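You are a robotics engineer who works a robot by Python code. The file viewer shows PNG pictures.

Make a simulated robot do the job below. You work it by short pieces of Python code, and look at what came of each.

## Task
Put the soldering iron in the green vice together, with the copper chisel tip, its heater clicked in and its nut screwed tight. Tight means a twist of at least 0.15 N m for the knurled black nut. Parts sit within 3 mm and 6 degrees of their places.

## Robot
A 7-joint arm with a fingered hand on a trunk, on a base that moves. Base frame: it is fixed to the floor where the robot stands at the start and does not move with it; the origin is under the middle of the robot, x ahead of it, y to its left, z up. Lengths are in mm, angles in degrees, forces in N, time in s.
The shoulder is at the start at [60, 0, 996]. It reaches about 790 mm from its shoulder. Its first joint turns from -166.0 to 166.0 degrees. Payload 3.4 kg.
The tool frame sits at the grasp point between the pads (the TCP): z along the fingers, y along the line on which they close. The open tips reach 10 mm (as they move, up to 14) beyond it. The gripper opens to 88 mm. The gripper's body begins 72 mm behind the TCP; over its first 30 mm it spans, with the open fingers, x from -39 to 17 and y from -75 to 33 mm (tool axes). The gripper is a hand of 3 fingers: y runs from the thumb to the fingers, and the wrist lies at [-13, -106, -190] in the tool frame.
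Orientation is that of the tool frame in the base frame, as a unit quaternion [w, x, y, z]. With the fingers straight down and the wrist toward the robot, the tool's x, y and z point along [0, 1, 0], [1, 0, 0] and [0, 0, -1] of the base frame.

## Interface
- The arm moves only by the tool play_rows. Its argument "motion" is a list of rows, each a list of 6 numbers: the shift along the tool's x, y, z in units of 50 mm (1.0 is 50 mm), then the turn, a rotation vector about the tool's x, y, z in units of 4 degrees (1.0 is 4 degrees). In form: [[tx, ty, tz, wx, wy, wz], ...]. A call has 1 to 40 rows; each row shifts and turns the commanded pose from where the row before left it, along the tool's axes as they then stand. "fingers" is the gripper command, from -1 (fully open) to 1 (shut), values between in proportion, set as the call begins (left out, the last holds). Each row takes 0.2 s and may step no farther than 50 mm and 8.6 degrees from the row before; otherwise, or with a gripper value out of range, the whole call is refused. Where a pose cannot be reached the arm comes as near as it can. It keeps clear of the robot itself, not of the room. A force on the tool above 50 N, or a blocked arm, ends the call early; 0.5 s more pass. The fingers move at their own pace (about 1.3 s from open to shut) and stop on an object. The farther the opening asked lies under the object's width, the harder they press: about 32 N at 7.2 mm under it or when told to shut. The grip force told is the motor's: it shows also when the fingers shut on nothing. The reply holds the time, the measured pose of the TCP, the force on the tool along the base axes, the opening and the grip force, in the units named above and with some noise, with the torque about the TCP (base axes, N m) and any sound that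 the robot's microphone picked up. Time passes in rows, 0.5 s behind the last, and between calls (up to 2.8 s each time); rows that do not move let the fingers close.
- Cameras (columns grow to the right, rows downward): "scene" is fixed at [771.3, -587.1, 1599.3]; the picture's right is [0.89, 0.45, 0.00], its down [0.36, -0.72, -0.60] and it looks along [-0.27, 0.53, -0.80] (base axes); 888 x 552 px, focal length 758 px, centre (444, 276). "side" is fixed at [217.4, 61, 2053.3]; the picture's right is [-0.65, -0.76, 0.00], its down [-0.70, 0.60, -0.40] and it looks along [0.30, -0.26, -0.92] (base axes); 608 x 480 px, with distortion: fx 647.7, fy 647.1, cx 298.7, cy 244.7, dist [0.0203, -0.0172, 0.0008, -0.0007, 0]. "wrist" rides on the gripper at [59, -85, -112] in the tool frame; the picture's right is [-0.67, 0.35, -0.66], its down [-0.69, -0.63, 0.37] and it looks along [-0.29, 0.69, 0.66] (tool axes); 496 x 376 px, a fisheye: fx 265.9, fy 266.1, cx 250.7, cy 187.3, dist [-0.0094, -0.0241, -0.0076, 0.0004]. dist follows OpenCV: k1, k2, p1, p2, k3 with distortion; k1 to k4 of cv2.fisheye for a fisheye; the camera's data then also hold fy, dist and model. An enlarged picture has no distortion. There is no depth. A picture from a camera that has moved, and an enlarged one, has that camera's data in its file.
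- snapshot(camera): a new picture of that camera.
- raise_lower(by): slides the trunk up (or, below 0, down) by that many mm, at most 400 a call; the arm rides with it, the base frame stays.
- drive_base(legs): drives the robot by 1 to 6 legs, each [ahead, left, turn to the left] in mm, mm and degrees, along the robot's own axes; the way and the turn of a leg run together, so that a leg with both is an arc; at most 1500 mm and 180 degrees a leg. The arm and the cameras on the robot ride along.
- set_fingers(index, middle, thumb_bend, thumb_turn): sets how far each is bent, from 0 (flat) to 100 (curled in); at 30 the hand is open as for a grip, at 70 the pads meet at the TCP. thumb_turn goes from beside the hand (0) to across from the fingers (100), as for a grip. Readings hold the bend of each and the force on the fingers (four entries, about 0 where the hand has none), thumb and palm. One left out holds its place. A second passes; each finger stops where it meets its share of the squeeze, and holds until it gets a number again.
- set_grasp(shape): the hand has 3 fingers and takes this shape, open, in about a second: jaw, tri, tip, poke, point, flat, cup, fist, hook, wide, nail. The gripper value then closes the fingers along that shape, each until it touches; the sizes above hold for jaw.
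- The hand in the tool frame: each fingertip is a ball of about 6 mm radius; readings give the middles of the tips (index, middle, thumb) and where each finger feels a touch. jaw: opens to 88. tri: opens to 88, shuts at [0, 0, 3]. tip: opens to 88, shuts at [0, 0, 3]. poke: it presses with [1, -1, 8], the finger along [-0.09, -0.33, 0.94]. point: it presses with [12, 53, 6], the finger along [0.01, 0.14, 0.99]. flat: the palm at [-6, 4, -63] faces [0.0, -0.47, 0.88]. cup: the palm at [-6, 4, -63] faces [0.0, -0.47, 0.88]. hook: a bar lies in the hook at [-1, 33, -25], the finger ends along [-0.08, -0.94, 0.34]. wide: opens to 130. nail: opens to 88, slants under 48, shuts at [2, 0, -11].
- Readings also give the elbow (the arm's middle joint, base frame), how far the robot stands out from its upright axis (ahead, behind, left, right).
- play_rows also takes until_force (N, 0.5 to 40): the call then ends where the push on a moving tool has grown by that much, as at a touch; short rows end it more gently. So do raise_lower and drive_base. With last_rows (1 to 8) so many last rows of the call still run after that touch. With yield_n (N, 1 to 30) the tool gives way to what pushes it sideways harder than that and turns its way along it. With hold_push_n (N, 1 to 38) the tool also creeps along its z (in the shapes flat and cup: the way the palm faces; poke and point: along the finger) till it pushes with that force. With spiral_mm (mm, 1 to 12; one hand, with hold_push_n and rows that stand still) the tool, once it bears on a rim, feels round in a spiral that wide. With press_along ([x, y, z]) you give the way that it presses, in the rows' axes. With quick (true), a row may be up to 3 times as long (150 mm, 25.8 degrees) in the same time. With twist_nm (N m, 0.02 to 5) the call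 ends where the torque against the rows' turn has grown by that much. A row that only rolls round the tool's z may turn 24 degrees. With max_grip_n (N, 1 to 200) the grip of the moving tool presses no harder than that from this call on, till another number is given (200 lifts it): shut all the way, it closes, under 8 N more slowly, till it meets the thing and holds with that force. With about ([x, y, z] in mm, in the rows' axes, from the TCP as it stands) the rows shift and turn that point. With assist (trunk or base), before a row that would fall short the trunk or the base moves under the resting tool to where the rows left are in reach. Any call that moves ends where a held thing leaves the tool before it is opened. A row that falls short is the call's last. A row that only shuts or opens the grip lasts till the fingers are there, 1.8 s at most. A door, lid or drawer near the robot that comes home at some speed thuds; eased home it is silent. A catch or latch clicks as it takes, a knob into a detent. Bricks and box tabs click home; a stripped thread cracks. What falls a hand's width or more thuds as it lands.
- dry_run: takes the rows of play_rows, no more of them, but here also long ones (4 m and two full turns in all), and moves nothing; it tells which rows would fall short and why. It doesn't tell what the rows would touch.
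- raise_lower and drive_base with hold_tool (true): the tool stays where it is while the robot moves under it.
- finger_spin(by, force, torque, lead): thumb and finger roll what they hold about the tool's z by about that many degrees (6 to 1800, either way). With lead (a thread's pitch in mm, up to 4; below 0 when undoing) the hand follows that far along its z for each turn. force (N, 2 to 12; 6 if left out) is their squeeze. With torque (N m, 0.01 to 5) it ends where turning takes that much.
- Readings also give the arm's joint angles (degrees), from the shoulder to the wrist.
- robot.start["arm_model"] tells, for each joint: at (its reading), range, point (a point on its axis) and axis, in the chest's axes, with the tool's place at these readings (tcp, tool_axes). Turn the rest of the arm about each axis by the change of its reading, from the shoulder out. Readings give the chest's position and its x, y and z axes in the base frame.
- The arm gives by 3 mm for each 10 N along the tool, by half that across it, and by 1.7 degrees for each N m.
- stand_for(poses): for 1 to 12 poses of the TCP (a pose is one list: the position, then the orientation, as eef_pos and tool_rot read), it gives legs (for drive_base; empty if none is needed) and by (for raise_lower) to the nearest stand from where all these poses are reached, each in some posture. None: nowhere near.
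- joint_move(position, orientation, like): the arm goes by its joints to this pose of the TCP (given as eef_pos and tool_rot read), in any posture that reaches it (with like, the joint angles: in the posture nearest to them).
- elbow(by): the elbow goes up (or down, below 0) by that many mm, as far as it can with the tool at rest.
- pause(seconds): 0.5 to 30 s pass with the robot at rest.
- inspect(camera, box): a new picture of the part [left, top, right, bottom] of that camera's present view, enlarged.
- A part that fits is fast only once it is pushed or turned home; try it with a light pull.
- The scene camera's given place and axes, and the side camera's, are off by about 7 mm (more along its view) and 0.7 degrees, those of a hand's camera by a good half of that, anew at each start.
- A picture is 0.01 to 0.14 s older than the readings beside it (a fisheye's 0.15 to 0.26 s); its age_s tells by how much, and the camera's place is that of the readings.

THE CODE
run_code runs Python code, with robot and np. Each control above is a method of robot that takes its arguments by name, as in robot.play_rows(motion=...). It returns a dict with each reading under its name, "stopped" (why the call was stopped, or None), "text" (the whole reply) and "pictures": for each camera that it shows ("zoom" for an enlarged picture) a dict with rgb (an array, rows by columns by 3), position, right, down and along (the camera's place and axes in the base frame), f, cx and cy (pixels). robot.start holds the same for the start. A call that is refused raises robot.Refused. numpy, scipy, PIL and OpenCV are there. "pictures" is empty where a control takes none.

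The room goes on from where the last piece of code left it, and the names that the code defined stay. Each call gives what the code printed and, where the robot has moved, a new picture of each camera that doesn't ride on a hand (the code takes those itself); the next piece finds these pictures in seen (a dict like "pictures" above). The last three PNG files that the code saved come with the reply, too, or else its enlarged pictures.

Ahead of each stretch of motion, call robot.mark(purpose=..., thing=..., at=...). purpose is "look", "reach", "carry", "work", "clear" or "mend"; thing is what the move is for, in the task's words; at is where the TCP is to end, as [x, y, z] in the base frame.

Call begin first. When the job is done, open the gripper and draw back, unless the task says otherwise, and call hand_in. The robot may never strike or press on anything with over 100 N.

Request:
begin()

```text
The code runs in /workdir/runs/start0.
t: 0.0
eef_pos: [264.1, -282.4, 1090.1]
tool_rot: [0.0, 0.707, 0.707, 0.0]
ft_force: [0.2, 0.2, 0.9]
wrist_torque: [0.01, 0.0, -0.01]
finger_gap: 87.4
gripper_force: 0.0
shape: jaw
bend: [30.0, 30.0, 30.0, 97.0]
finger forces: [0.0, 0.1, 0.1, 0.1, 0.0, 0.0]
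fingertips: [[5.1, 49.3, 2.1], [-8.7, 50.4, 3.0], [0.3, -50.4, 1.5]]
joint angles: [54.8, -7.8, -14.9, 100.0, 33.5, 75.9, -74.8]
elbow: [48.9, -4.0, 1257.3]
trunk travel left (down, up): [-469.0, 121.0]
robot x, y, heading: [-1.0, -4.2, 0.1]
stands out: [328.0, 245.0, 237.0, 338.0]
chest position: [-0.5, 0.3, 994.2]
chest axes: [[1.0, 0.0, 0.0008], [0.0, 1.0, -0.0002], [-0.0008, 0.0002, 1.0]]
at 0 s; pictures: scene, side
```

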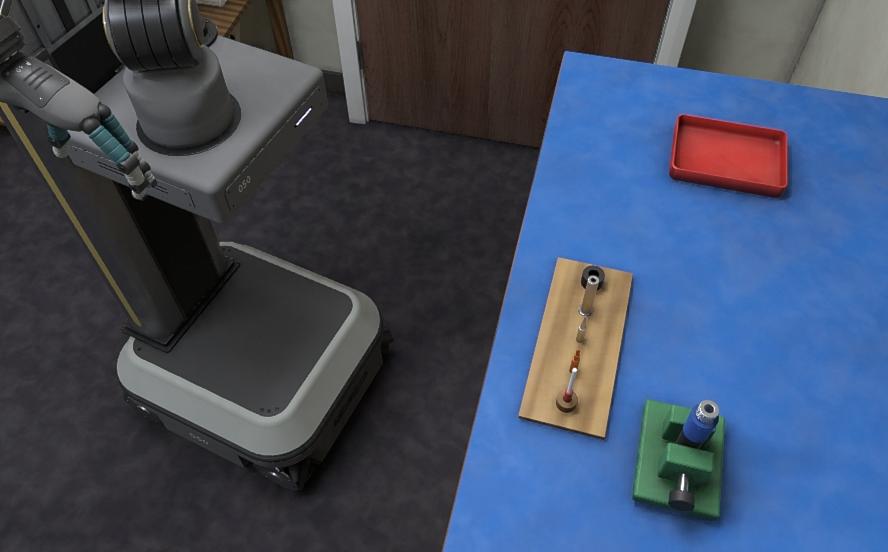

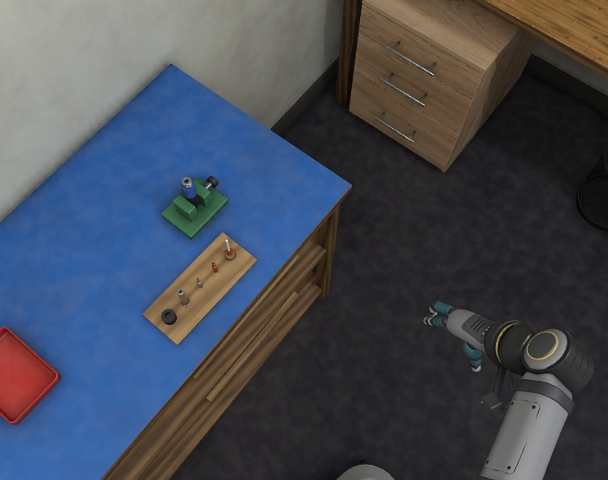

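```python
from PIL import Image
import cv2, json
print(robot.start.keys())
for k,v in robot.start.items():
    if k not in ('pictures',): print(k, v)
for c,p in robot.start['pictures'].items():
    print(c,{k:(v if k!='rgb' else v.shape) for k,v in p.items()})
z1=robot.inspect(camera='scene',box=[520,250,660,430])
print({k:(v if k!='rgb' else v.shape) for k,v in z1['pictures']['zoom'].items()})
z2=robot.inspect(camera='scene',box=[620,380,760,530])
z3=robot.inspect(camera='side',box=[135,160,275,350])
```

```text
dict_keys(['stopped', 'text', 't', 'eef_pos', 'tool_rot', 'ft_force', 'wrist_torque', 'finger_gap', 'gripper_force', 'shape', 'bend', 'finger forces', 'fingertips', 'joint angles', 'elbow', 'trunk travel left (down, up)', 'robot x, y, heading', 'stands out', 'chest position', 'chest axes', 'pictures', 'arm_model'])
stopped None
text t: 0.0
eef_pos: [264.1, -282.4, 1090.1]
tool_rot: [0.0, 0.707, 0.707, 0.0]
ft_force: [0.2, 0.2, 0.9]
wrist_torque: [0.01, 0.0, -0.01]
finger_gap: 87.4
gripper_force: 0.0
shape: jaw
bend: [30.0, 30.0, 30.0, 97.0]
finger forces: [0.0, 0.1, 0.1, 0.1, 0.0, 0.0]
fingertips: [[5.1, 49.3, 2.1], [-8.7, 50.4, 3.0], [0.3, -50.4, 1.5]]
joint angles: [54.8, -7.8, -14.9, 100.0, 33.5, 75.9, -74.8]
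elbow: [48.9, -4.0, 1257.3]
trunk travel left (down, up): [-469.0, 121.0]
robot x, y, heading: [-1.0, -4.2, 0.1]
stands out: [328.0, 245.0, 237.0, 338.0]
chest position: [-0.5, 0.3, 994.2]
chest axes: [[1.0, 0.0, 0.0008], [0.0, 1.0, -0.0002], [-0.0008, 0.0002, 1.0]]
t 0.0
eef_pos [264.1, -282.4, 1090.1]
tool_rot [0.0, 0.707, 0.707, 0.0]
ft_force [0.2, 0.2, 0.9]
wrist_torque [0.01, 0.0, -0.01]
finger_gap 87.4
gripper_force 0.0
shape jaw
bend [30.0, 30.0, 30.0, 97.0]
finger forces [0.0, 0.1, 0.1, 0.1, 0.0, 0.0]
fingertips [[5.1, 49.3, 2.1], [-8.7, 50.4, 3.0], [0.3, -50.4, 1.5]]
joint angles [54.8, -7.8, -14.9, 100.0, 33.5, 75.9, -74.8]
elbow [48.9, -4.0, 1257.3]
trunk travel left (down, up) [-469.0, 121.0]
robot x, y, heading [-1.0, -4.2, 0.1]
stands out [328.0, 245.0, 237.0, 338.0]
chest position [-0.5, 0.3, 994.2]
chest axes [[1.0, 0.0, 0.0008], [0.0, 1.0, -0.0002], [-0.0008, 0.0002, 1.0]]
arm_model {'at': [54.85, -7.84, -14.88, 99.96, 33.53, 75.91, -74.79], 'range': [[-164.0, 164.0], [-84.0, 118.0], [-147.0, 147.0], [2.0, 147.0], [-164.0, 164.0], [-115.0, 115.0], [-172.0, 172.0]], 'point': [[60.6, -0.2, -153.2], [60.8, -0.2, 0.3], [54.7, 8.5, 77.7], [52.2, -3.1, 262.8], [86.4, -97.8, 292.8], [160.2, -295.5, 284.0], [202.3, -295.5, 228.1]], 'axis': [[-0.0008, 0.0002, -1.0], [0.8176, 0.5758, -0.0005], [-0.0778, 0.1114, 0.9907], [0.9367, 0.3485, 0.0344], [0.3497, -0.9359, -0.0418], [0.7711, 0.2622, 0.5802], [0.6012, 0.0002, -0.7991]], 'slides': [False, False, False, False, False, False, False], 'tcp': [266.0, -282.8, 94.1], 'tool_axes': [[-0.0001, 1.0, 0.0002], [1.0, 0.0001, -0.0008], [-0.0008, 0.0002, -1.0]]}
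scene {'position': array([ 771.3, -587.1, 1599.3]), 'right': array([0.8942, 0.4477, 0.    ]), 'down': array([ 0.3592, -0.7173, -0.597 ]), 'along': array([-0.2673,  0.5339, -0.8022]), 'f': 758.3, 'cx': 444.0, 'cy': 276.0, 'age_s': 0.041, 'rgb': (552, 888, 3)}
wrist {'position': array([ 179.9, -222.1, 1202.4]), 'right': array([ 0.3487, -0.6703,  0.6551]), 'down': array([-0.6285, -0.6857, -0.367 ]), 'along': array([ 0.6952, -0.2838, -0.6604]), 'f': 265.9, 'cx': 250.7, 'cy': 187.3, 'fy': 266.1, 'dist': array([-0.0094, -0.0241, -0.0076,  0.0004]), 'model': 'fisheye', 'age_s': 0.189, 'rgb': (376, 496, 3)}
side {'position': array([ 217.4,   61. , 2053.3]), 'right': array([-0.6494, -0.7605,  0.    ]), 'down': array([-0.6979,  0.5959, -0.3974]), 'along': array([ 0.3022, -0.2581, -0.9176]), 'f': 647.7, 'cx': 298.7, 'cy': 244.7, 'fy': 647.1, 'dist': array([ 0.0203, -0.0172,  0.0008, -0.0007,  0.    ]), 'model': 'radial', 'age_s': 0.018, 'rgb': (480, 608, 3)}
{'position': array([ 771.3, -587.1, 1599.3]), 'right': array([0.8942, 0.4477, 0.    ]), 'down': array([ 0.3592, -0.7173, -0.597 ]), 'along': array([-0.2673,  0.5339, -0.8022]), 'f': 2325.5, 'cx': -3.7, 'cy': 79.7, 'age_s': 0.041, 'rgb': (552, 888, 3)}
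at 0 s; pictures: 002_zoom.png, 003_zoom.png, 004_zoom.png
```

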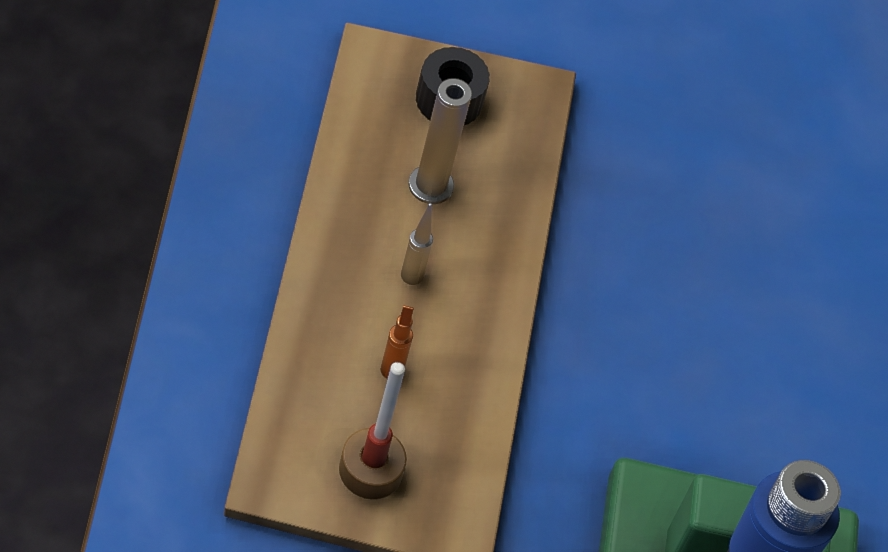

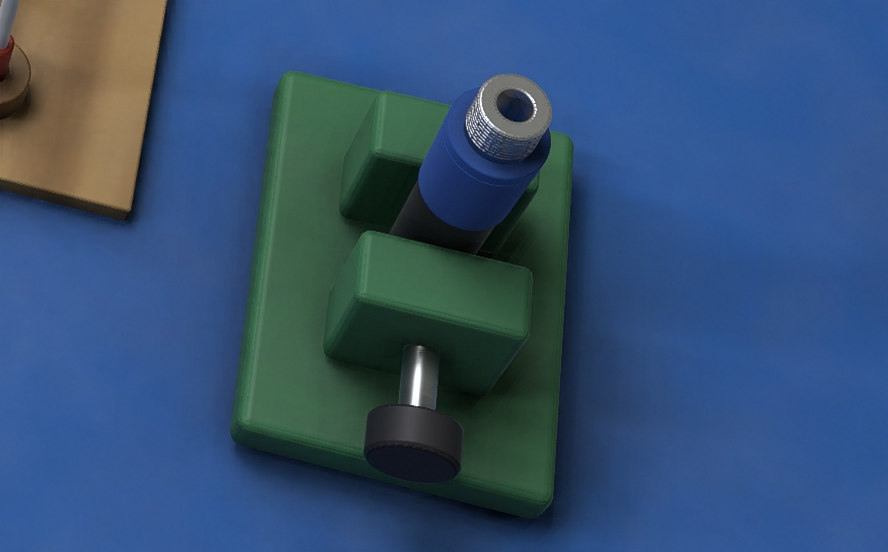

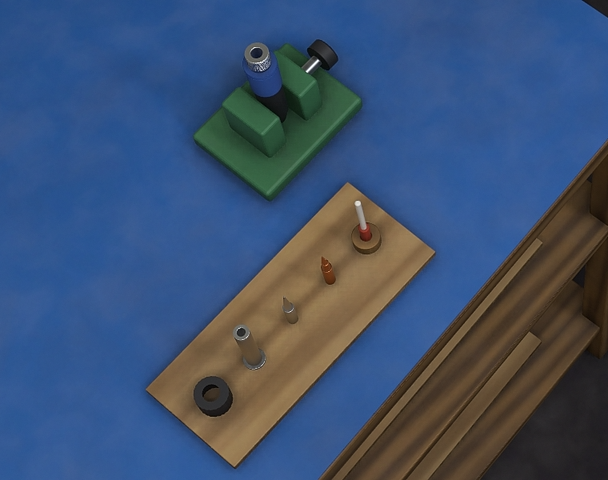

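```python
Z={}
def zoom(cam,box,name=None):
    r=robot.inspect(camera=cam,box=box)
    p=r['pictures']['zoom']
    if name: Z[name]=p
    print(name,{k:(np.round(v,4).tolist() if k!='rgb' and k!='model' else None) for k,v in p.items()})
    return p
def save(p,fn,scale=1):
    im=Image.fromarray(p['rgb'] if isinstance(p,dict) else p)
    if scale!=1: im=im.resize((int(im.width*scale),int(im.height*scale)),Image.LANCZOS)
    im.save(fn)
zoom('scene',[500,340,648,432],'sc_a')
zoom('scene',[520,258,668,350],'sc_b')
zoom('scene',[620,385,768,477],'sc_c')
```

```text
sc_a {'position': [771.3, -587.1, 1599.3], 'right': [0.8942, 0.4477, 0.0], 'down': [0.3592, -0.7173, -0.597], 'along': [-0.2673, 0.5339, -0.8022], 'f': 4549.8, 'cx': -336.0, 'cy': -384.0, 'age_s': 0.041, 'rgb': None}
sc_b {'position': [771.3, -587.1, 1599.3], 'right': [0.8942, 0.4477, 0.0], 'down': [0.3592, -0.7173, -0.597], 'along': [-0.2673, 0.5339, -0.8022], 'f': 4549.8, 'cx': -456.0, 'cy': 108.0, 'age_s': 0.041, 'rgb': None}
sc_c {'position': [771.3, -587.1, 1599.3], 'right': [0.8942, 0.4477, 0.0], 'down': [0.3592, -0.7173, -0.597], 'along': [-0.2673, 0.5339, -0.8022], 'f': 4549.8, 'cx': -1056.0, 'cy': -654.0, 'age_s': 0.041, 'rgb': None}
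at 0 s; pictures: 005_zoom.png, 006_zoom.png, 007_zoom.png
```

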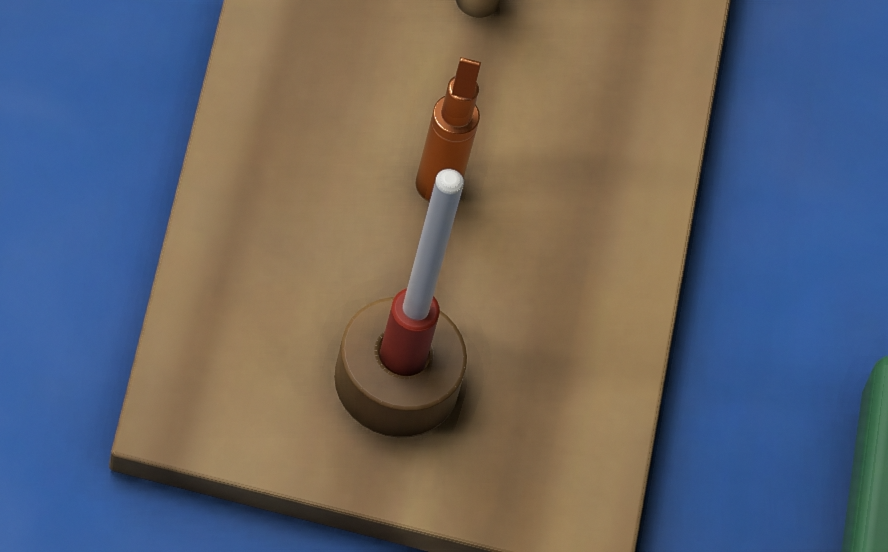

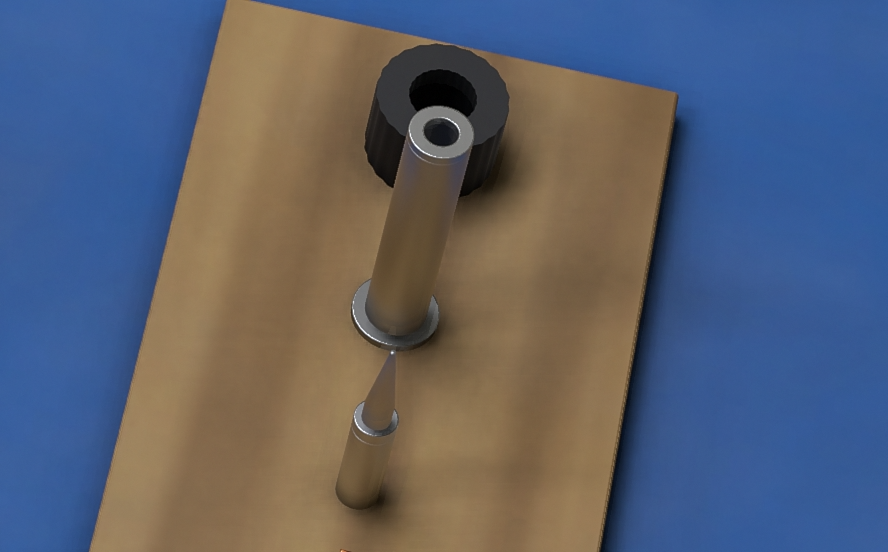

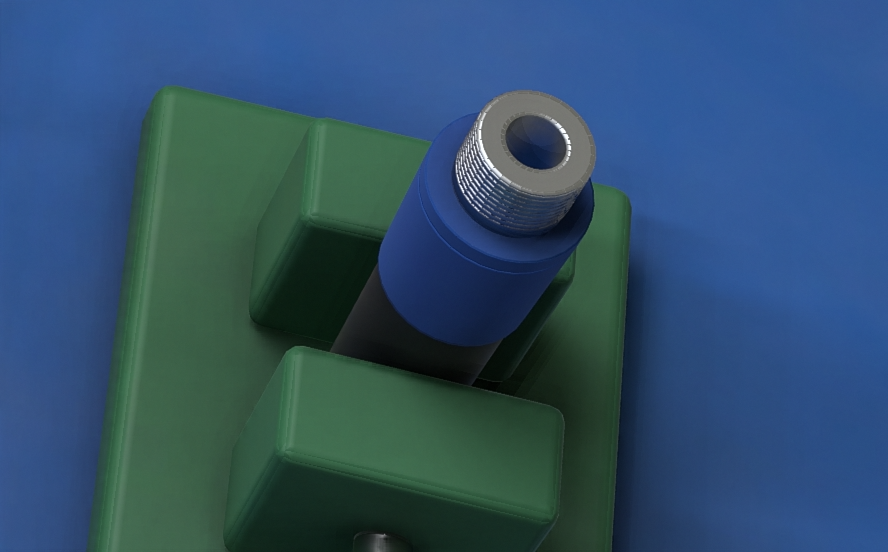

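```python
zoom('side',[165,220,266,300],'si_a')
zoom('side',[130,265,231,345],'si_b')
zoom('side',[145,162,246,242],'si_c')
```

```text
si_a {'position': [217.4, 61.0, 2053.3], 'right': [-0.6494, -0.7605, 0.0], 'down': [-0.6979, 0.5959, -0.3974], 'along': [0.3022, -0.2581, -0.9176], 'f': 3885.8, 'cx': 802.5, 'cy': 148.0, 'age_s': 0.018, 'rgb': None}
si_b {'position': [217.4, 61.0, 2053.3], 'right': [-0.6494, -0.7605, 0.0], 'down': [-0.6979, 0.5959, -0.3974], 'along': [0.3022, -0.2581, -0.9176], 'f': 3885.8, 'cx': 1011.7, 'cy': -121.7, 'age_s': 0.018, 'rgb': None}
si_c {'position': [217.4, 61.0, 2053.3], 'right': [-0.6494, -0.7605, 0.0], 'down': [-0.6979, 0.5959, -0.3974], 'along': [0.3022, -0.2581, -0.9176], 'f': 3881.8, 'cx': 921.5, 'cy': 496.1, 'age_s': 0.018, 'rgb': None}
at 0 s; pictures: 008_zoom.png, 009_zoom.png, 010_zoom.png
```

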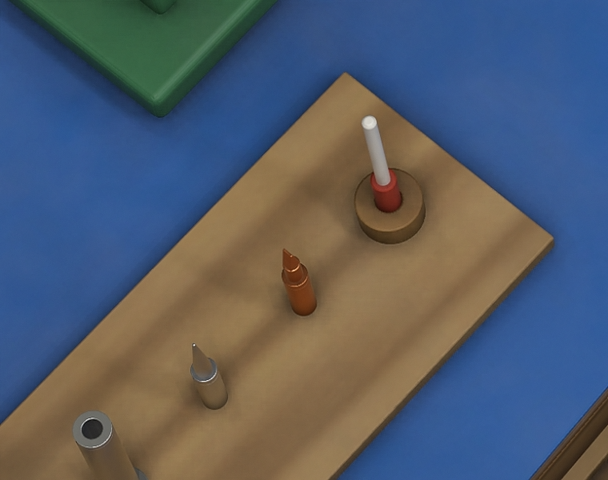

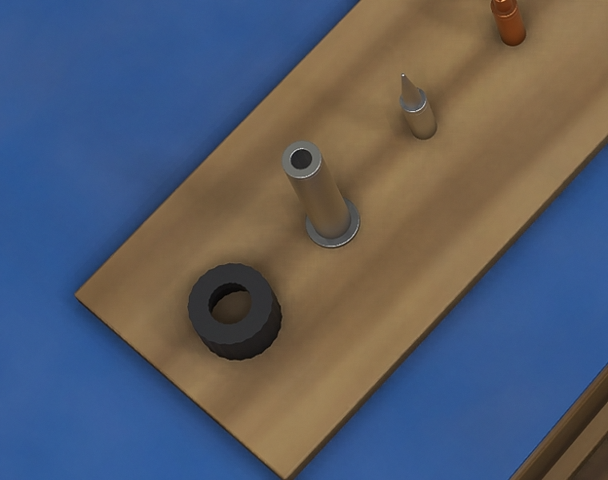

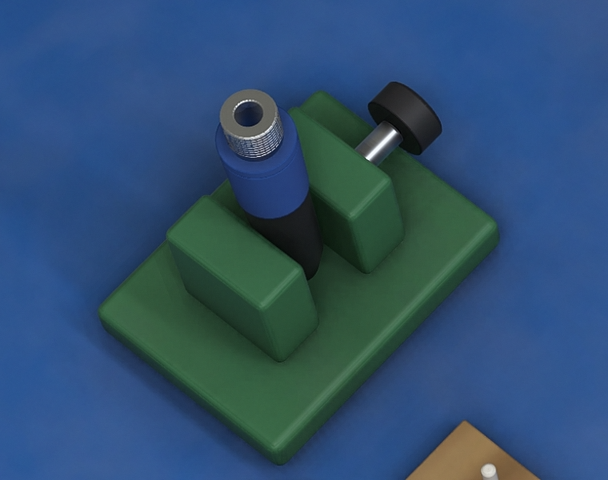

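```python
def ray(p,u,v):
    if p.get('model')=='fisheye':
        K=np.array([[p['f'],0,p['cx']],[0,p['fy'],p['cy']],[0,0,1]])
        x,y=cv2.fisheye.undistortPoints(np.array([[[u,v]]],float),K,np.array(p['dist'],float)).ravel()
    elif p.get('model')=='radial':
        K=np.array([[p['f'],0,p['cx']],[0,p['fy'],p['cy']],[0,0,1]])
        x,y=cv2.undistortPoints(np.array([[[u,v]]],float),K,np.array(p['dist'],float)).ravel()
    else:
        x=(u-p['cx'])/p['f']; y=(v-p['cy'])/p['f']
    d=np.array(p['right'])*x+np.array(p['down'])*y+np.array(p['along'])
    return np.array(p['position'],float), d/np.linalg.norm(d)
def tri(rays):
    A=np.zeros((3,3));b=np.zeros(3)
    for o,d in rays:
        M=np.eye(3)-np.outer(d,d);A+=M;b+=M@o
    X=np.linalg.solve(A,b)
    return X,[np.linalg.norm(np.cross(X-o,d)) for o,d in rays]
def proj(p,X):
    X=np.array(X,float)-p['position']
    c=np.array([X@p['right'],X@p['down'],X@p['along']])
    if p.get('model')=='fisheye':
        K=np.array([[p['f'],0,p['cx']],[0,p['fy'],p['cy']],[0,0,1]])
        return cv2.fisheye.projectPoints(c.reshape(1,1,3),np.zeros(3),np.zeros(3),K,np.array(p['dist'],float))[0].ravel()
    if p.get('model')=='radial':
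        K=np.array([[p['f'],0,p['cx']],[0,p['fy'],p['cy']],[0,0,1]])
        return cv2.projectPoints(c.reshape(1,1,3),np.zeros(3),np.zeros(3),K,np.array(p['dist'],float))[0].ravel()
    return np.array([p['cx']+p['f']*c[0]/c[2],p['cy']+p['f']*c[1]/c[2]])
def onz(p,u,v,z):
    o,d=ray(p,u,v); return o+d*(z-o[2])/d[2]
pts={
'heater_top':(('sc_a',449.5,180),('si_a',369.5,122.5)),
'red_top':(('sc_a',415.5,307),('si_a',383,179)),
'holder_top':(('sc_a',403.5,353),('si_a',389,200)),
'cu_top':(('sc_a',470,61),('si_a',287,250)),
'cu_shoulder':(('sc_a',456.5,114),('si_a',294,274)),
'cu_base':(('sc_a',440,181),('si_a',304,303)),
'st_top':(('sc_b',392.5,352),('si_b',403.5,74.5)),
'sleeve_top':(('sc_b',441,132),('si_b',301,159)),
'flange':(('sc_b',395.5,312),('si_b',333,221)),
'nut_top':(('sc_b',442.5,95),('si_b',230.5,303)),
'handle_top':(('sc_c',537,142),('si_c',248.5,113)),
'b1':(('sc_b',677,93),('si_b',76,295)),
'b2':(('sc_b',229,-2),('si_b',285,481)),
'b3':(('sc_a',111,455),('si_a',554,238)),
}
P={}
for k,obs in pts.items():
    X,e=tri([ray(Z[n],u,v) for n,u,v in obs]);P[k]=X
    print(k,np.round(X,1),np.round(e,1))
for n,k,w in [('sc_a','heater_top',27),('sc_a','red_top',48),('sc_a','holder_top',127),('sc_a','cu_shoulder',46),('sc_b','sleeve_top',65),('sc_b','sleeve_top',36),('sc_b','flange',88),('sc_b','nut_top',134),('sc_b','nut_top',67),('sc_c','handle_top',118),('sc_c','handle_top',62)]:
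    d=(P[k]-Z[n]['position'])@Z[n]['along']; print(k,round(w*d/Z[n]['f'],1))
```

```text
heater_top [ 709.7 -163.1  880.4] [6.8 6.8]
red_top [ 710.  -162.9  832.2] [6.8 6.8]
holder_top [ 709.9 -162.9  813.6] [7. 7.]
cu_top [ 702.3 -119.4  851.6] [6.2 6.2]
cu_shoulder [ 702.2 -118.9  830.9] [6.4 6.4]
cu_base [ 702.2 -118.8  804.3] [6.8 6.8]
st_top [693.9 -75.3 855.7] [6.2 6.2]
sleeve_top [686.1 -31.3 870.2] [5.7 5.7]
flange [686.3 -31.3 806.6] [6. 6.]
nut_top [678.1  12.5 825.4] [5.7 5.7]
handle_top [ 845.1 -173.5  927.7] [7.7 7.7]
b1 [721.1  49.4 807.5] [6.1 6.1]
b2 [624.5  33.7 804. ] [5.2 5.2]
b3 [ 666.6 -200.4  798.8] [6.7 6.7]
heater_top 4.9
red_top 9.1
holder_top 24.4
cu_shoulder 8.9
sleeve_top 12.9
sleeve_top 7.2
flange 18.5
nut_top 28.4
nut_top 14.2
handle_top 19.2
handle_top 10.1
at 0 s; pictures: none, as the robot has not moved
```

```python
zoom('scene',[0,20,220,220],'sc_h0')
zoom('side',[410,280,560,420],'si_h0')
w=robot.snapshot(camera='wrist')['pictures']['wrist']
W0=w
save(Z['sc_h0'],'a.png');save(Z['si_h0'],'b.png',1.5);save(w,'c.png',2)
S0=robot.start['pictures']
for u,v in [(565,52),(443,551)]:
    print(onz(S0['scene'],u,v,795))
for u,v in [(352,185),(104,479),(171,64)]:
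    print(onz(S0['side'],u,v,795))
```

```text
sc_h0 {'position': [771.3, -587.1, 1599.3], 'right': [0.8942, 0.4477, 0.0], 'down': [0.3592, -0.7173, -0.597], 'along': [-0.2673, 0.5339, -0.8022], 'f': 2092.9, 'cx': 1225.4, 'cy': 706.6, 'age_s': 0.041, 'rgb': None}
si_h0 {'position': [217.4, 61.0, 2053.3], 'right': [-0.6494, -0.7605, 0.0], 'down': [-0.6979, 0.5959, -0.3974], 'along': [0.3022, -0.2581, -0.9176], 'f': 2222.1, 'cx': -333.9, 'cy': -120.7, 'age_s': 0.018, 'rgb': None}
[474.79111525 463.14878207 795.        ]
[ 662.17542752 -371.4167682   795.        ]
[ 664.69144244 -475.59500038  795.        ]
[508.03076622 279.27339399 795.        ]
[1191.37443316 -367.34206515  795.        ]
at 0 s; pictures: a.png, b.png, c.png
```

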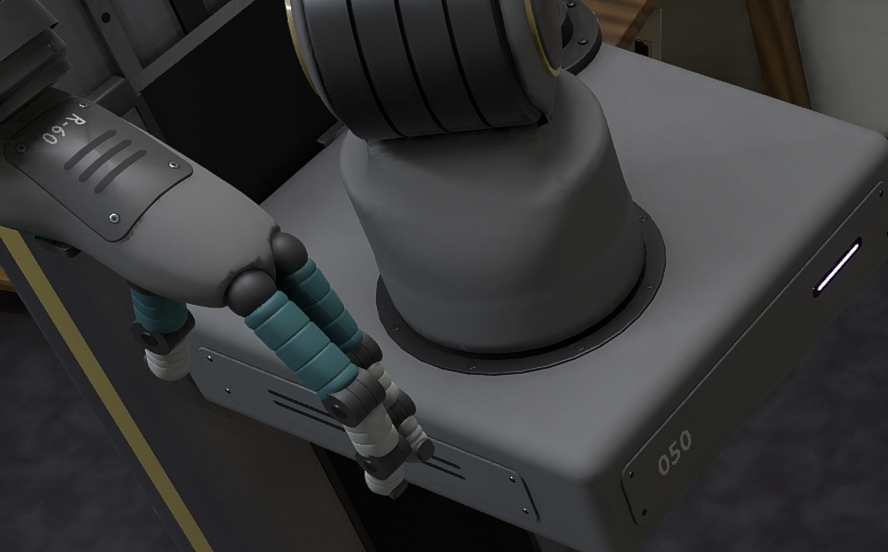

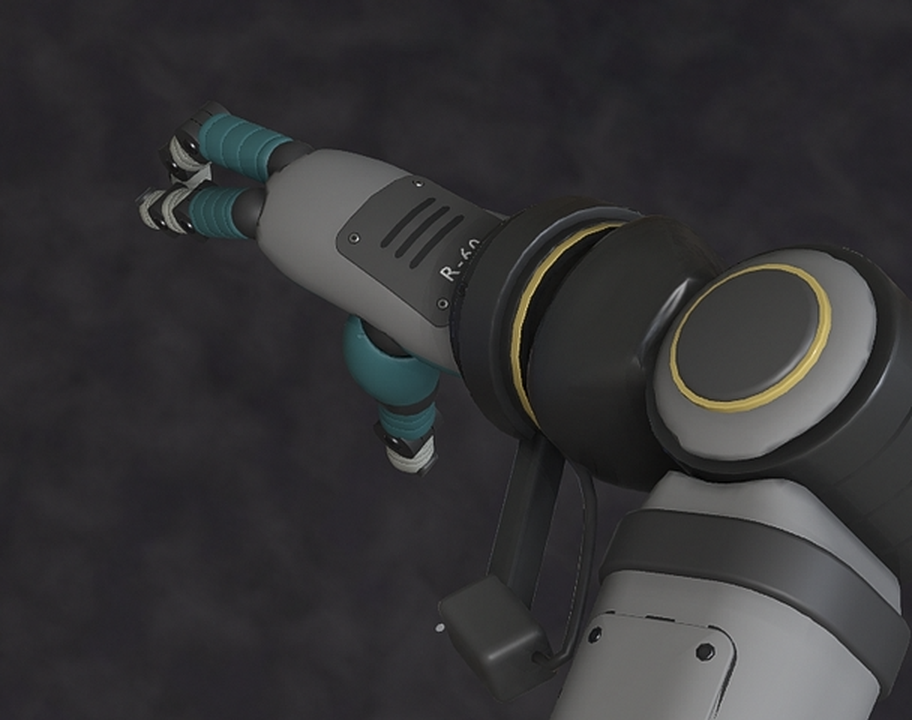

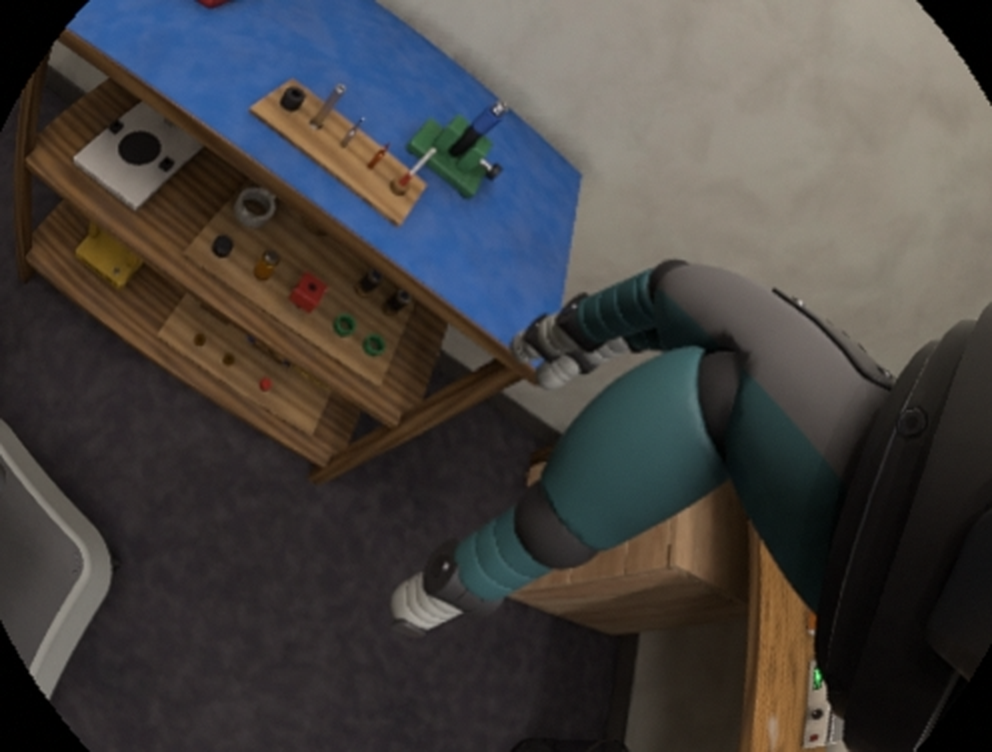

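```python
from scipy.spatial.transform import Rotation as Rot
from scipy.optimize import least_squares
AM=robot.start['arm_model']
q0=np.array(AM['at']);RNG=np.array(AM['range']);PT=np.array(AM['point']);AX=np.array(AM['axis']);AX/=np.linalg.norm(AX,axis=1)[:,None]
T0R=np.array(AM['tool_axes']).T;T0p=np.array(AM['tcp'])
def fk(q,jac=False):
    R=np.eye(3);t=np.zeros(3);ps=[];as_=[]
    for i in range(7):
        ps.append(R@PT[i]+t);as_.append(R@AX[i])
        Ri=Rot.from_rotvec(AX[i]*np.radians(q[i]-q0[i])).as_matrix()
        t=R@(PT[i]-Ri@PT[i])+t;R=R@Ri
    p=R@T0p+t;Rt=R@T0R
    if jac:
        J=np.array([np.r_[np.cross(a,p-o),a*200] for o,a in zip(ps,as_)]).T
        return p,Rt,J,ps
    return p,Rt
def ik(p,R,q,it=60):
    q=np.array(q,float)
    for _ in range(it):
        pp,RR,J,ps=fk(q,True)
        e=np.r_[p-pp,Rot.from_matrix(R@RR.T).as_rotvec()*200]
        mid=RNG.mean(1);hw=(RNG[:,1]-RNG[:,0])/2;s=(q-mid)/hw
        Jp=J.T@np.linalg.inv(J@J.T+25*np.eye(6))
        dq=Jp@e+(np.eye(7)-Jp@J)@(-0.05*s**5)
        n=np.abs(dq).max()
        if n>0.2:dq*=0.2/n
        q=np.clip(q+np.degrees(dq),RNG[:,0],RNG[:,1])
        if np.linalg.norm(e)<0.2 and _>5:break
    return q,np.linalg.norm(e)
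RD=np.array([[0,1,0],[1,0,0],[0,0,-1.]]).T
def Rz(a):return Rot.from_euler('z',a,degrees=True).as_matrix()
def Ry(a):return Rot.from_euler('y',a,degrees=True).as_matrix()
def Rx(a):return Rot.from_euler('x',a,degrees=True).as_matrix()
def ori(yaw,lean=0): return Rz(yaw)@RD@Ry(lean)
print('up in tool, lean 28',ori(0,28).T@[0,0,1], 'wrist',ori(0,28)@[-13,-106,-190])
def tochest(p,R,st):
    x,y,h,dz=st
    return Rz(-h)@(np.array(p)-[x,y,996+dz]),Rz(-h)@R
for st in [(0,0,0,0),(160,0,0,0),(200,-100,12,0),(230,-150,12,0),(230,-150,12,100),(200,-60,12,100),(240,-220,12,100)]:
    q,e=ik(*tochest([710,-163,900],ori(0),st),q0,200)
    q1,e1=ik(*tochest([845,-173,930],ori(0,28),st),q,200)
    rng=[]
    for sg in (1,-1):
        qq=q1;last=None
        for y in range(0,200,10):
            qq,ee=ik(*tochest([845,-173,930],ori(sg*y,28),st),qq,30)
            if ee>1:break
            last=sg*y;ql=qq
        rng.append((last,np.round(ql) if last is not None else None))
    print(st,np.round(q),round(e,1),np.round(q1),round(e1,1),'\n   ',rng)
r=robot.snapshot(camera='wrist');print(r.keys())
```

```text
up in tool, lean 28 [ 0.46947156  0.         -0.88294759] wrist [-106.         -100.67791564  161.65691233]
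(0, 0, 0, 0) [ 18.  69.  -1.  21.  14.  55. -22.] 3.4 [ 20.  71.   6.  21.  27.  55. -20.] 146.9 
    [(None, None), (None, None)]
(160, 0, 0, 0) [ 31.  24.   7.  97.  26.  27. -45.] 0.0 [ 28.  78.   9.   5.  30.  73. -21.] 16.2 
    [(None, None), (None, None)]
(200, -100, 12, 0) [ 35.  11.   9. 115.  21.  19. -32.] 0.0 [ 41.  46.  13.  63.  35.  48. -31.] 0.0 
    [(20, array([ 38.,  66.,  15.,  27.,  30.,  75., -37.])), (-120, array([-13.,  72., -70.,  38.,  19.,  83., 122.]))]
(230, -150, 12, 0) [ 40.   4.  21. 124.  10.  15. -16.] 0.0 [ 46.  36.  24.  81.  32.  38. -29.] 0.0 
    [(40, array([ 34.,  74.,  27.,  14.,  19.,  91., -44.])), (-130, array([-17.,  73., -68.,  34.,  17.,  96., 133.]))]
(230, -150, 12, 100) [ 56.  24.  39. 128.  64.  -9. -78.] 0.1 [ 32.  44.   5.  85.  60.  34. -55.] 0.0 
    [(40, array([ 32.,  73.,   5.,  32.,  42.,  79., -59.])), (-130, array([ 11.,  70.,  26.,  42., 115., -96., -16.]))]
(200, -60, 12, 100) [ 43.  27.  12. 115.  65.   8. -85.] 0.0 [ 36.  58.  -3.  60.  56.  49. -49.] 0.1 
    [(10, array([ 37.,  66.,  -2.,  45.,  52.,  61., -49.])), (-120, array([-15.,  88., -85.,  47.,  42.,  73., 118.]))]
(240, -220, 12, 100) [ 16.  18.  10. 130.  52.  -8. -49.] 0.1 [ 42.  43.  28.  93.  41.  19. -41.] 0.0 
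    [(50, array([ 32.,  73.,  26.,  35.,  21.,  77., -57.])), (-130, array([ -3.,  72.,  13.,  34., 129., -99., -16.]))]
dict_keys(['stopped', 'text', 'taken', 'pictures'])
at 0 s; pictures: none, as the robot has not moved
```

```python
print(r['text'],r['taken'])
zoom('wrist',[240,130,340,205],'w0_f')
zoom('wrist',[170,260,270,335],'w0_t')
zoom('wrist',[120,25,270,125],'w0_p')
for n in ['w0_f','w0_t']:
    im=Z[n]['rgb'].copy()
    Rt=Rot.from_quat(np.roll(robot.start['tool_rot'],-1)).as_matrix()
    for f in robot.start['fingertips']:
        X=np.array(robot.start['eef_pos'])+Rt@f
        u=proj(Z[n],X);d=np.linalg.norm(X-Z[n]['position'])
        cv2.circle(im,(int(u[0]),int(u[1])),int(6*Z[n]['f']/d),(255,0,0),1)
    save(im,n+'.png',2)
save(Z['w0_p'],'c.png',2)
for u,v in [(383,330),(300,450),(120,360),(225,243)]: print(onz(S0['scene'],u,v,200))
```

```text
taken 
w0_f {'position': [179.9, -222.1, 1202.4], 'right': [0.3487, -0.6703, 0.6551], 'down': [-0.6285, -0.6857, -0.367], 'along': [0.6952, -0.2838, -0.6604], 'f': 1250.8, 'cx': 51.0, 'cy': 347.1, 'age_s': 0.189, 'rgb': None}
w0_t {'position': [179.9, -222.1, 1202.4], 'right': [0.3487, -0.6703, 0.6551], 'down': [-0.6285, -0.6857, -0.367], 'along': [0.6952, -0.2838, -0.6604], 'f': 1133.7, 'cx': 402.9, 'cy': -280.3, 'age_s': 0.189, 'rgb': None}
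w0_p {'position': [179.9, -222.1, 1202.4], 'right': [0.3487, -0.6703, 0.6551], 'down': [-0.6285, -0.6857, -0.367], 'along': [0.6952, -0.2838, -0.6604], 'f': 682.4, 'cx': 438.5, 'cy': 601.6, 'age_s': 0.189, 'rgb': None}
[251.72207614 153.04996086 200.        ]
[ 242.85347298 -163.53466213  200.        ]
[-211.01985354 -163.03533374  200.        ]
[-204.2919798   198.55463382  200.        ]
at 0 s; pictures: w0_f.png, w0_t.png, c.png
```

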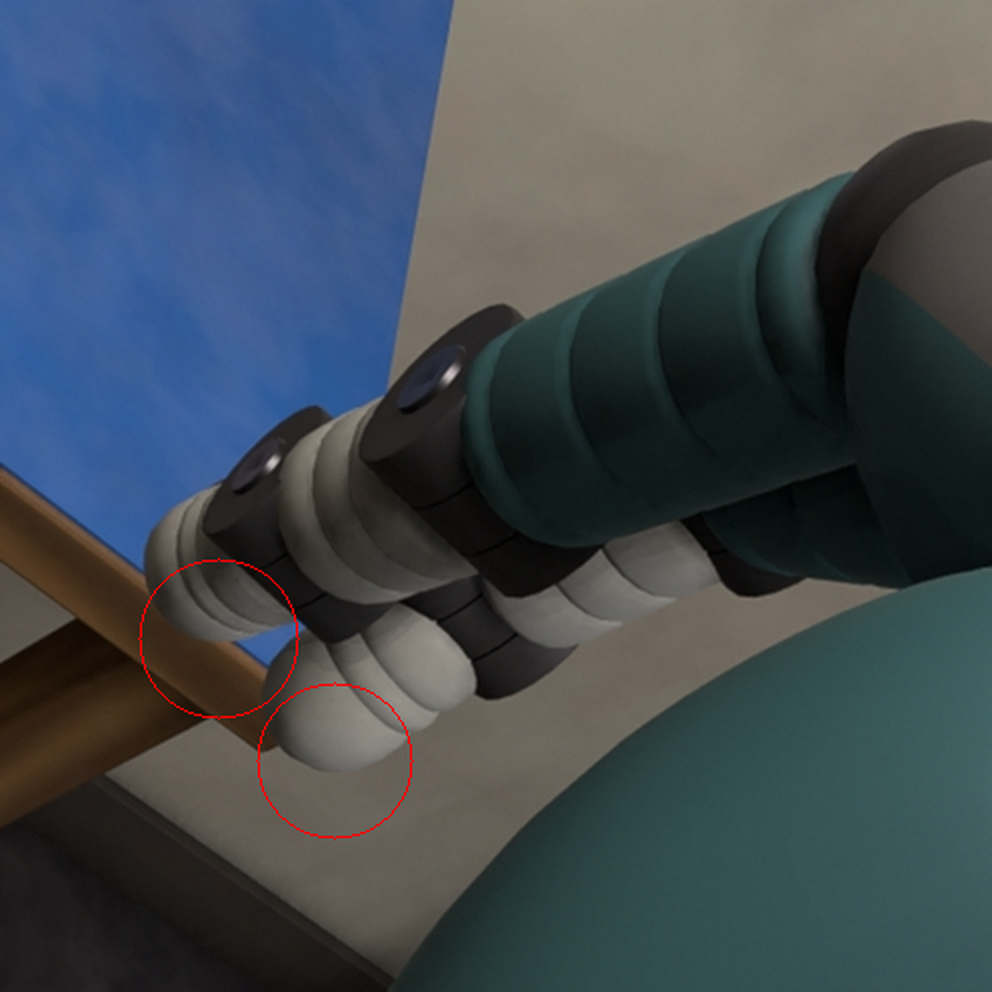

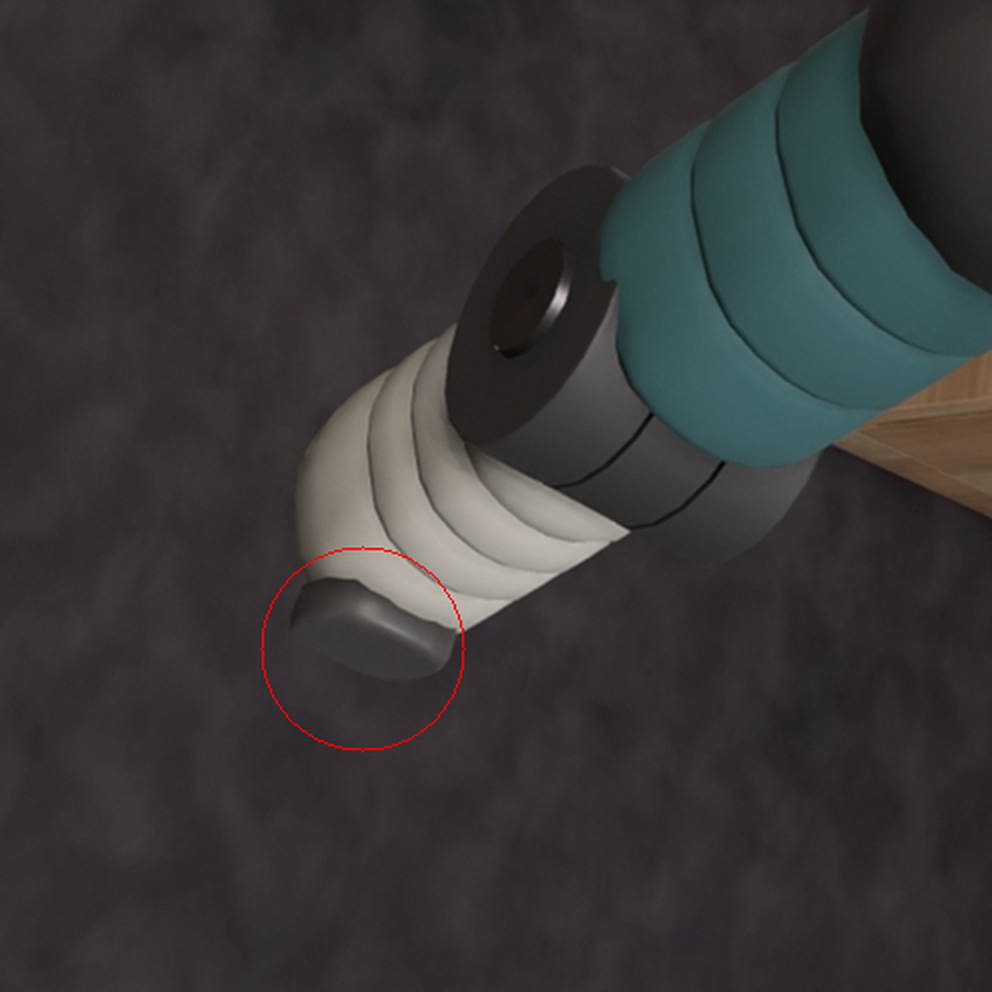

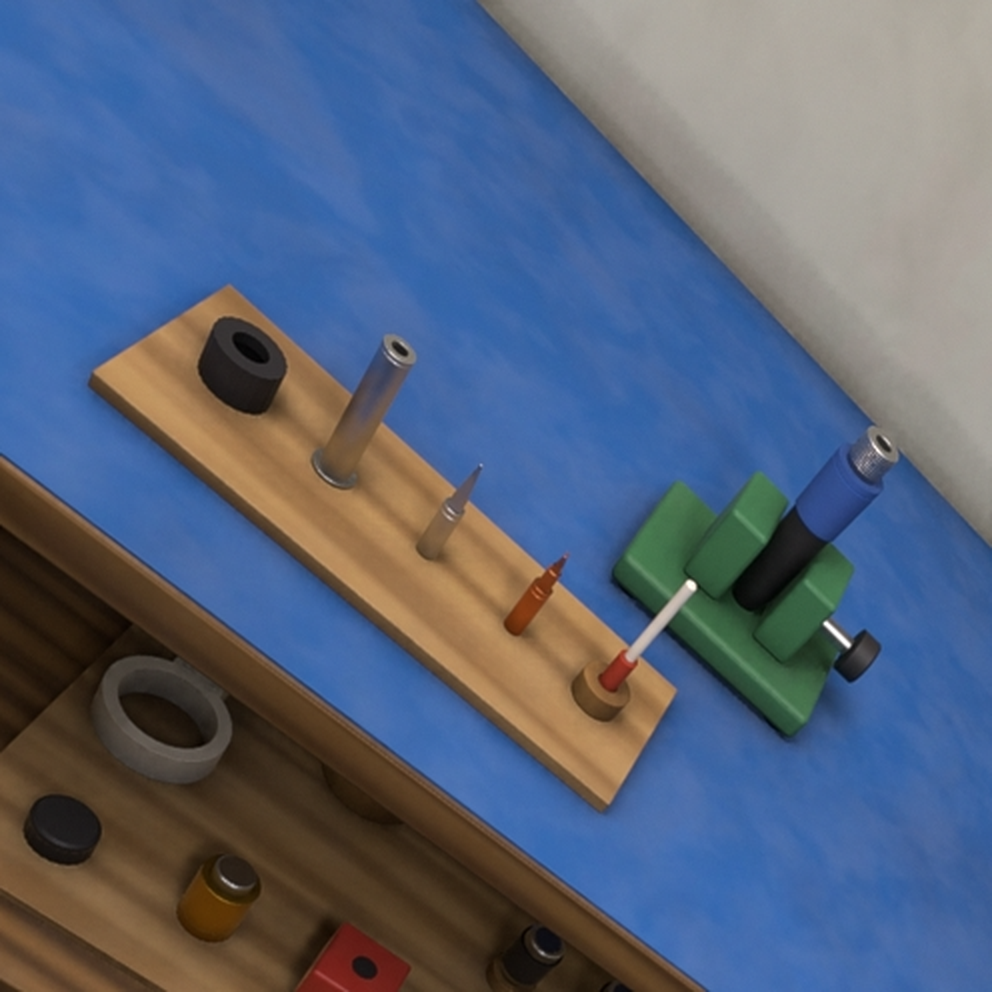

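```python
zoom('wrist',[120,30,200,110],'w0_a');zoom('wrist',[185,40,265,120],'w0_b')
save(Z['w0_a'],'a.png',2);save(Z['w0_b'],'b.png',2)
for st in [(257,-136,12,0),(240,-120,12,0),(257,-136,12,-50)]:
    print(st)
    q=q0
    seq=[('start',Rz(12)@[264,-282,0]+[st[0],st[1],1090+st[3]],ori(12)),('heater',[710,-163,865],ori(0)),('handle',[845,-173,1020],ori(0)),('handle',[845,-173,960],ori(0)),('cu',[702,-119,825],ori(0)),('handle',[845,-173,1030],ori(0)),('sleeve',[686,-31,860],ori(0)),('handle',[845,-173,1080],ori(0)),('nut',[678,12,820],ori(0,28)),('nut',[678,12,820],ori(20,28)),('handle',[845,-173,1050],ori(20,28)),('handle',[845,-173,940],ori(30,28))]
    pp,RR=seq[0][1:]
    for n,p,R in seq:
        for s in np.linspace(0,1,8)[1:]:
            Rs=Rot.from_rotvec(Rot.from_matrix(R@RR.T).as_rotvec()*s).as_matrix()@RR
            q,e=ik(*tochest(np.array(pp)*(1-s)+np.array(p)*s,Rs,st),q,30)
        pp,RR=p,R
        print('  ',n,np.round(q),round(e,1))
```

```text
w0_a {'position': [179.9, -222.1, 1202.4], 'right': [0.3487, -0.6703, 0.6551], 'down': [-0.6285, -0.6857, -0.367], 'along': [0.6952, -0.2838, -0.6604], 'f': 1078.9, 'cx': 697.7, 'cy': 823.2, 'age_s': 0.189, 'rgb': None}
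w0_b {'position': [179.9, -222.1, 1202.4], 'right': [0.3487, -0.6703, 0.6551], 'down': [-0.6285, -0.6857, -0.367], 'along': [0.6952, -0.2838, -0.6604], 'f': 1305.8, 'cx': 394.4, 'cy': 833.9, 'age_s': 0.189, 'rgb': None}
(257, -136, 12, 0)
   start [ 54.  -8. -16. 100.  33.  76. -75.] 0.0
   heater [ 35.   4.  13. 132.  35.   9. -44.] 0.0
   handle [ 24.  19.   5.  82.   5.  43. -11.] 0.0
   handle [ 25.  21.   5.  90.   6.  33. -12.] 0.0
   cu [ 24.   9.  11. 136.  11.  -2. -13.] 0.0
   handle [ 23.  18.   4.  80.   5.  45. -11.] 0.0
   sleeve [  3.   1.   8. 136. -57.  12.  70.] 0.0
   handle [ 19.  19.  -2.  70.   7.  54. -11.] 0.0
   nut [  15.   12.   11.  141.  134.   21. -114.] 0.0
   nut [ 22.  18.  11. 132.  92.  31. -94.] 0.0
   handle [ 31.  38.  -3.  53.  46.  78. -38.] 0.0
   handle [ 34.  47.   2.  58.  46.  74. -54.] 0.0
(240, -120, 12, 0)
   start [ 54.  -8. -16. 100.  33.  76. -75.] 0.0
   heater [ 34.   8.  10. 127.  36.  11. -46.] 0.0
   handle [ 21.  23.  -2.  75.  10.  45. -15.] 0.0
   handle [ 21.  25.  -1.  84.  11.  35. -17.] 0.0
   cu [ 34.  12.  17. 132.  24.  -1. -29.] 0.0
   handle [ 17.  23.  -7.  74.  13.  47. -16.] 0.0
   sleeve [-15.   4. -15. 133. -46.  10.  56.] 0.0
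   handle [ 14.  25. -13.  63.  15.  57. -16.] 0.0
   nut [  15.   14.    7.  138.  125.   22. -107.] 0.0
   nut [ 20.  20.   6. 128.  88.  33. -91.] 0.0
   handle [ 32.  46.  -7.  39.  49.  84. -35.] 0.0
   handle [ 34.  55.  -2.  45.  47.  79. -51.] 0.0
(257, -136, 12, -50)
   start [ 54.  -8. -16. 100.  33.  76. -75.] 0.0
   heater [ 41.  -3.  19. 129.  23.  19. -29.] 0.0
   handle [36. 20. 21. 72. -4. 52. -5.] 0.0
   handle [36. 20. 20. 83. -3. 41. -6.] 0.0
   cu [ 38.  -0.  25. 134.   7.   9.  -8.] 0.0
   handle [36. 20. 22. 70. -4. 54. -5.] 0.0
   sleeve [ 33.  -8.  36. 133. -17.  18.  31.] 0.0
   handle [32. 23. 18. 57. -4. 65. -5.] 0.0
   nut [ 29.   1.  25. 141. 105.  17. -82.] 0.0
   nut [ 33.   9.  22. 132.  76.  31. -75.] 0.0
   handle [ 37.  42.   9.  37.  36.  85. -27.] 0.0
   handle [ 40.  46.  14.  51.  36.  78. -45.] 0.0
at 0 s; pictures: a.png, b.png
```

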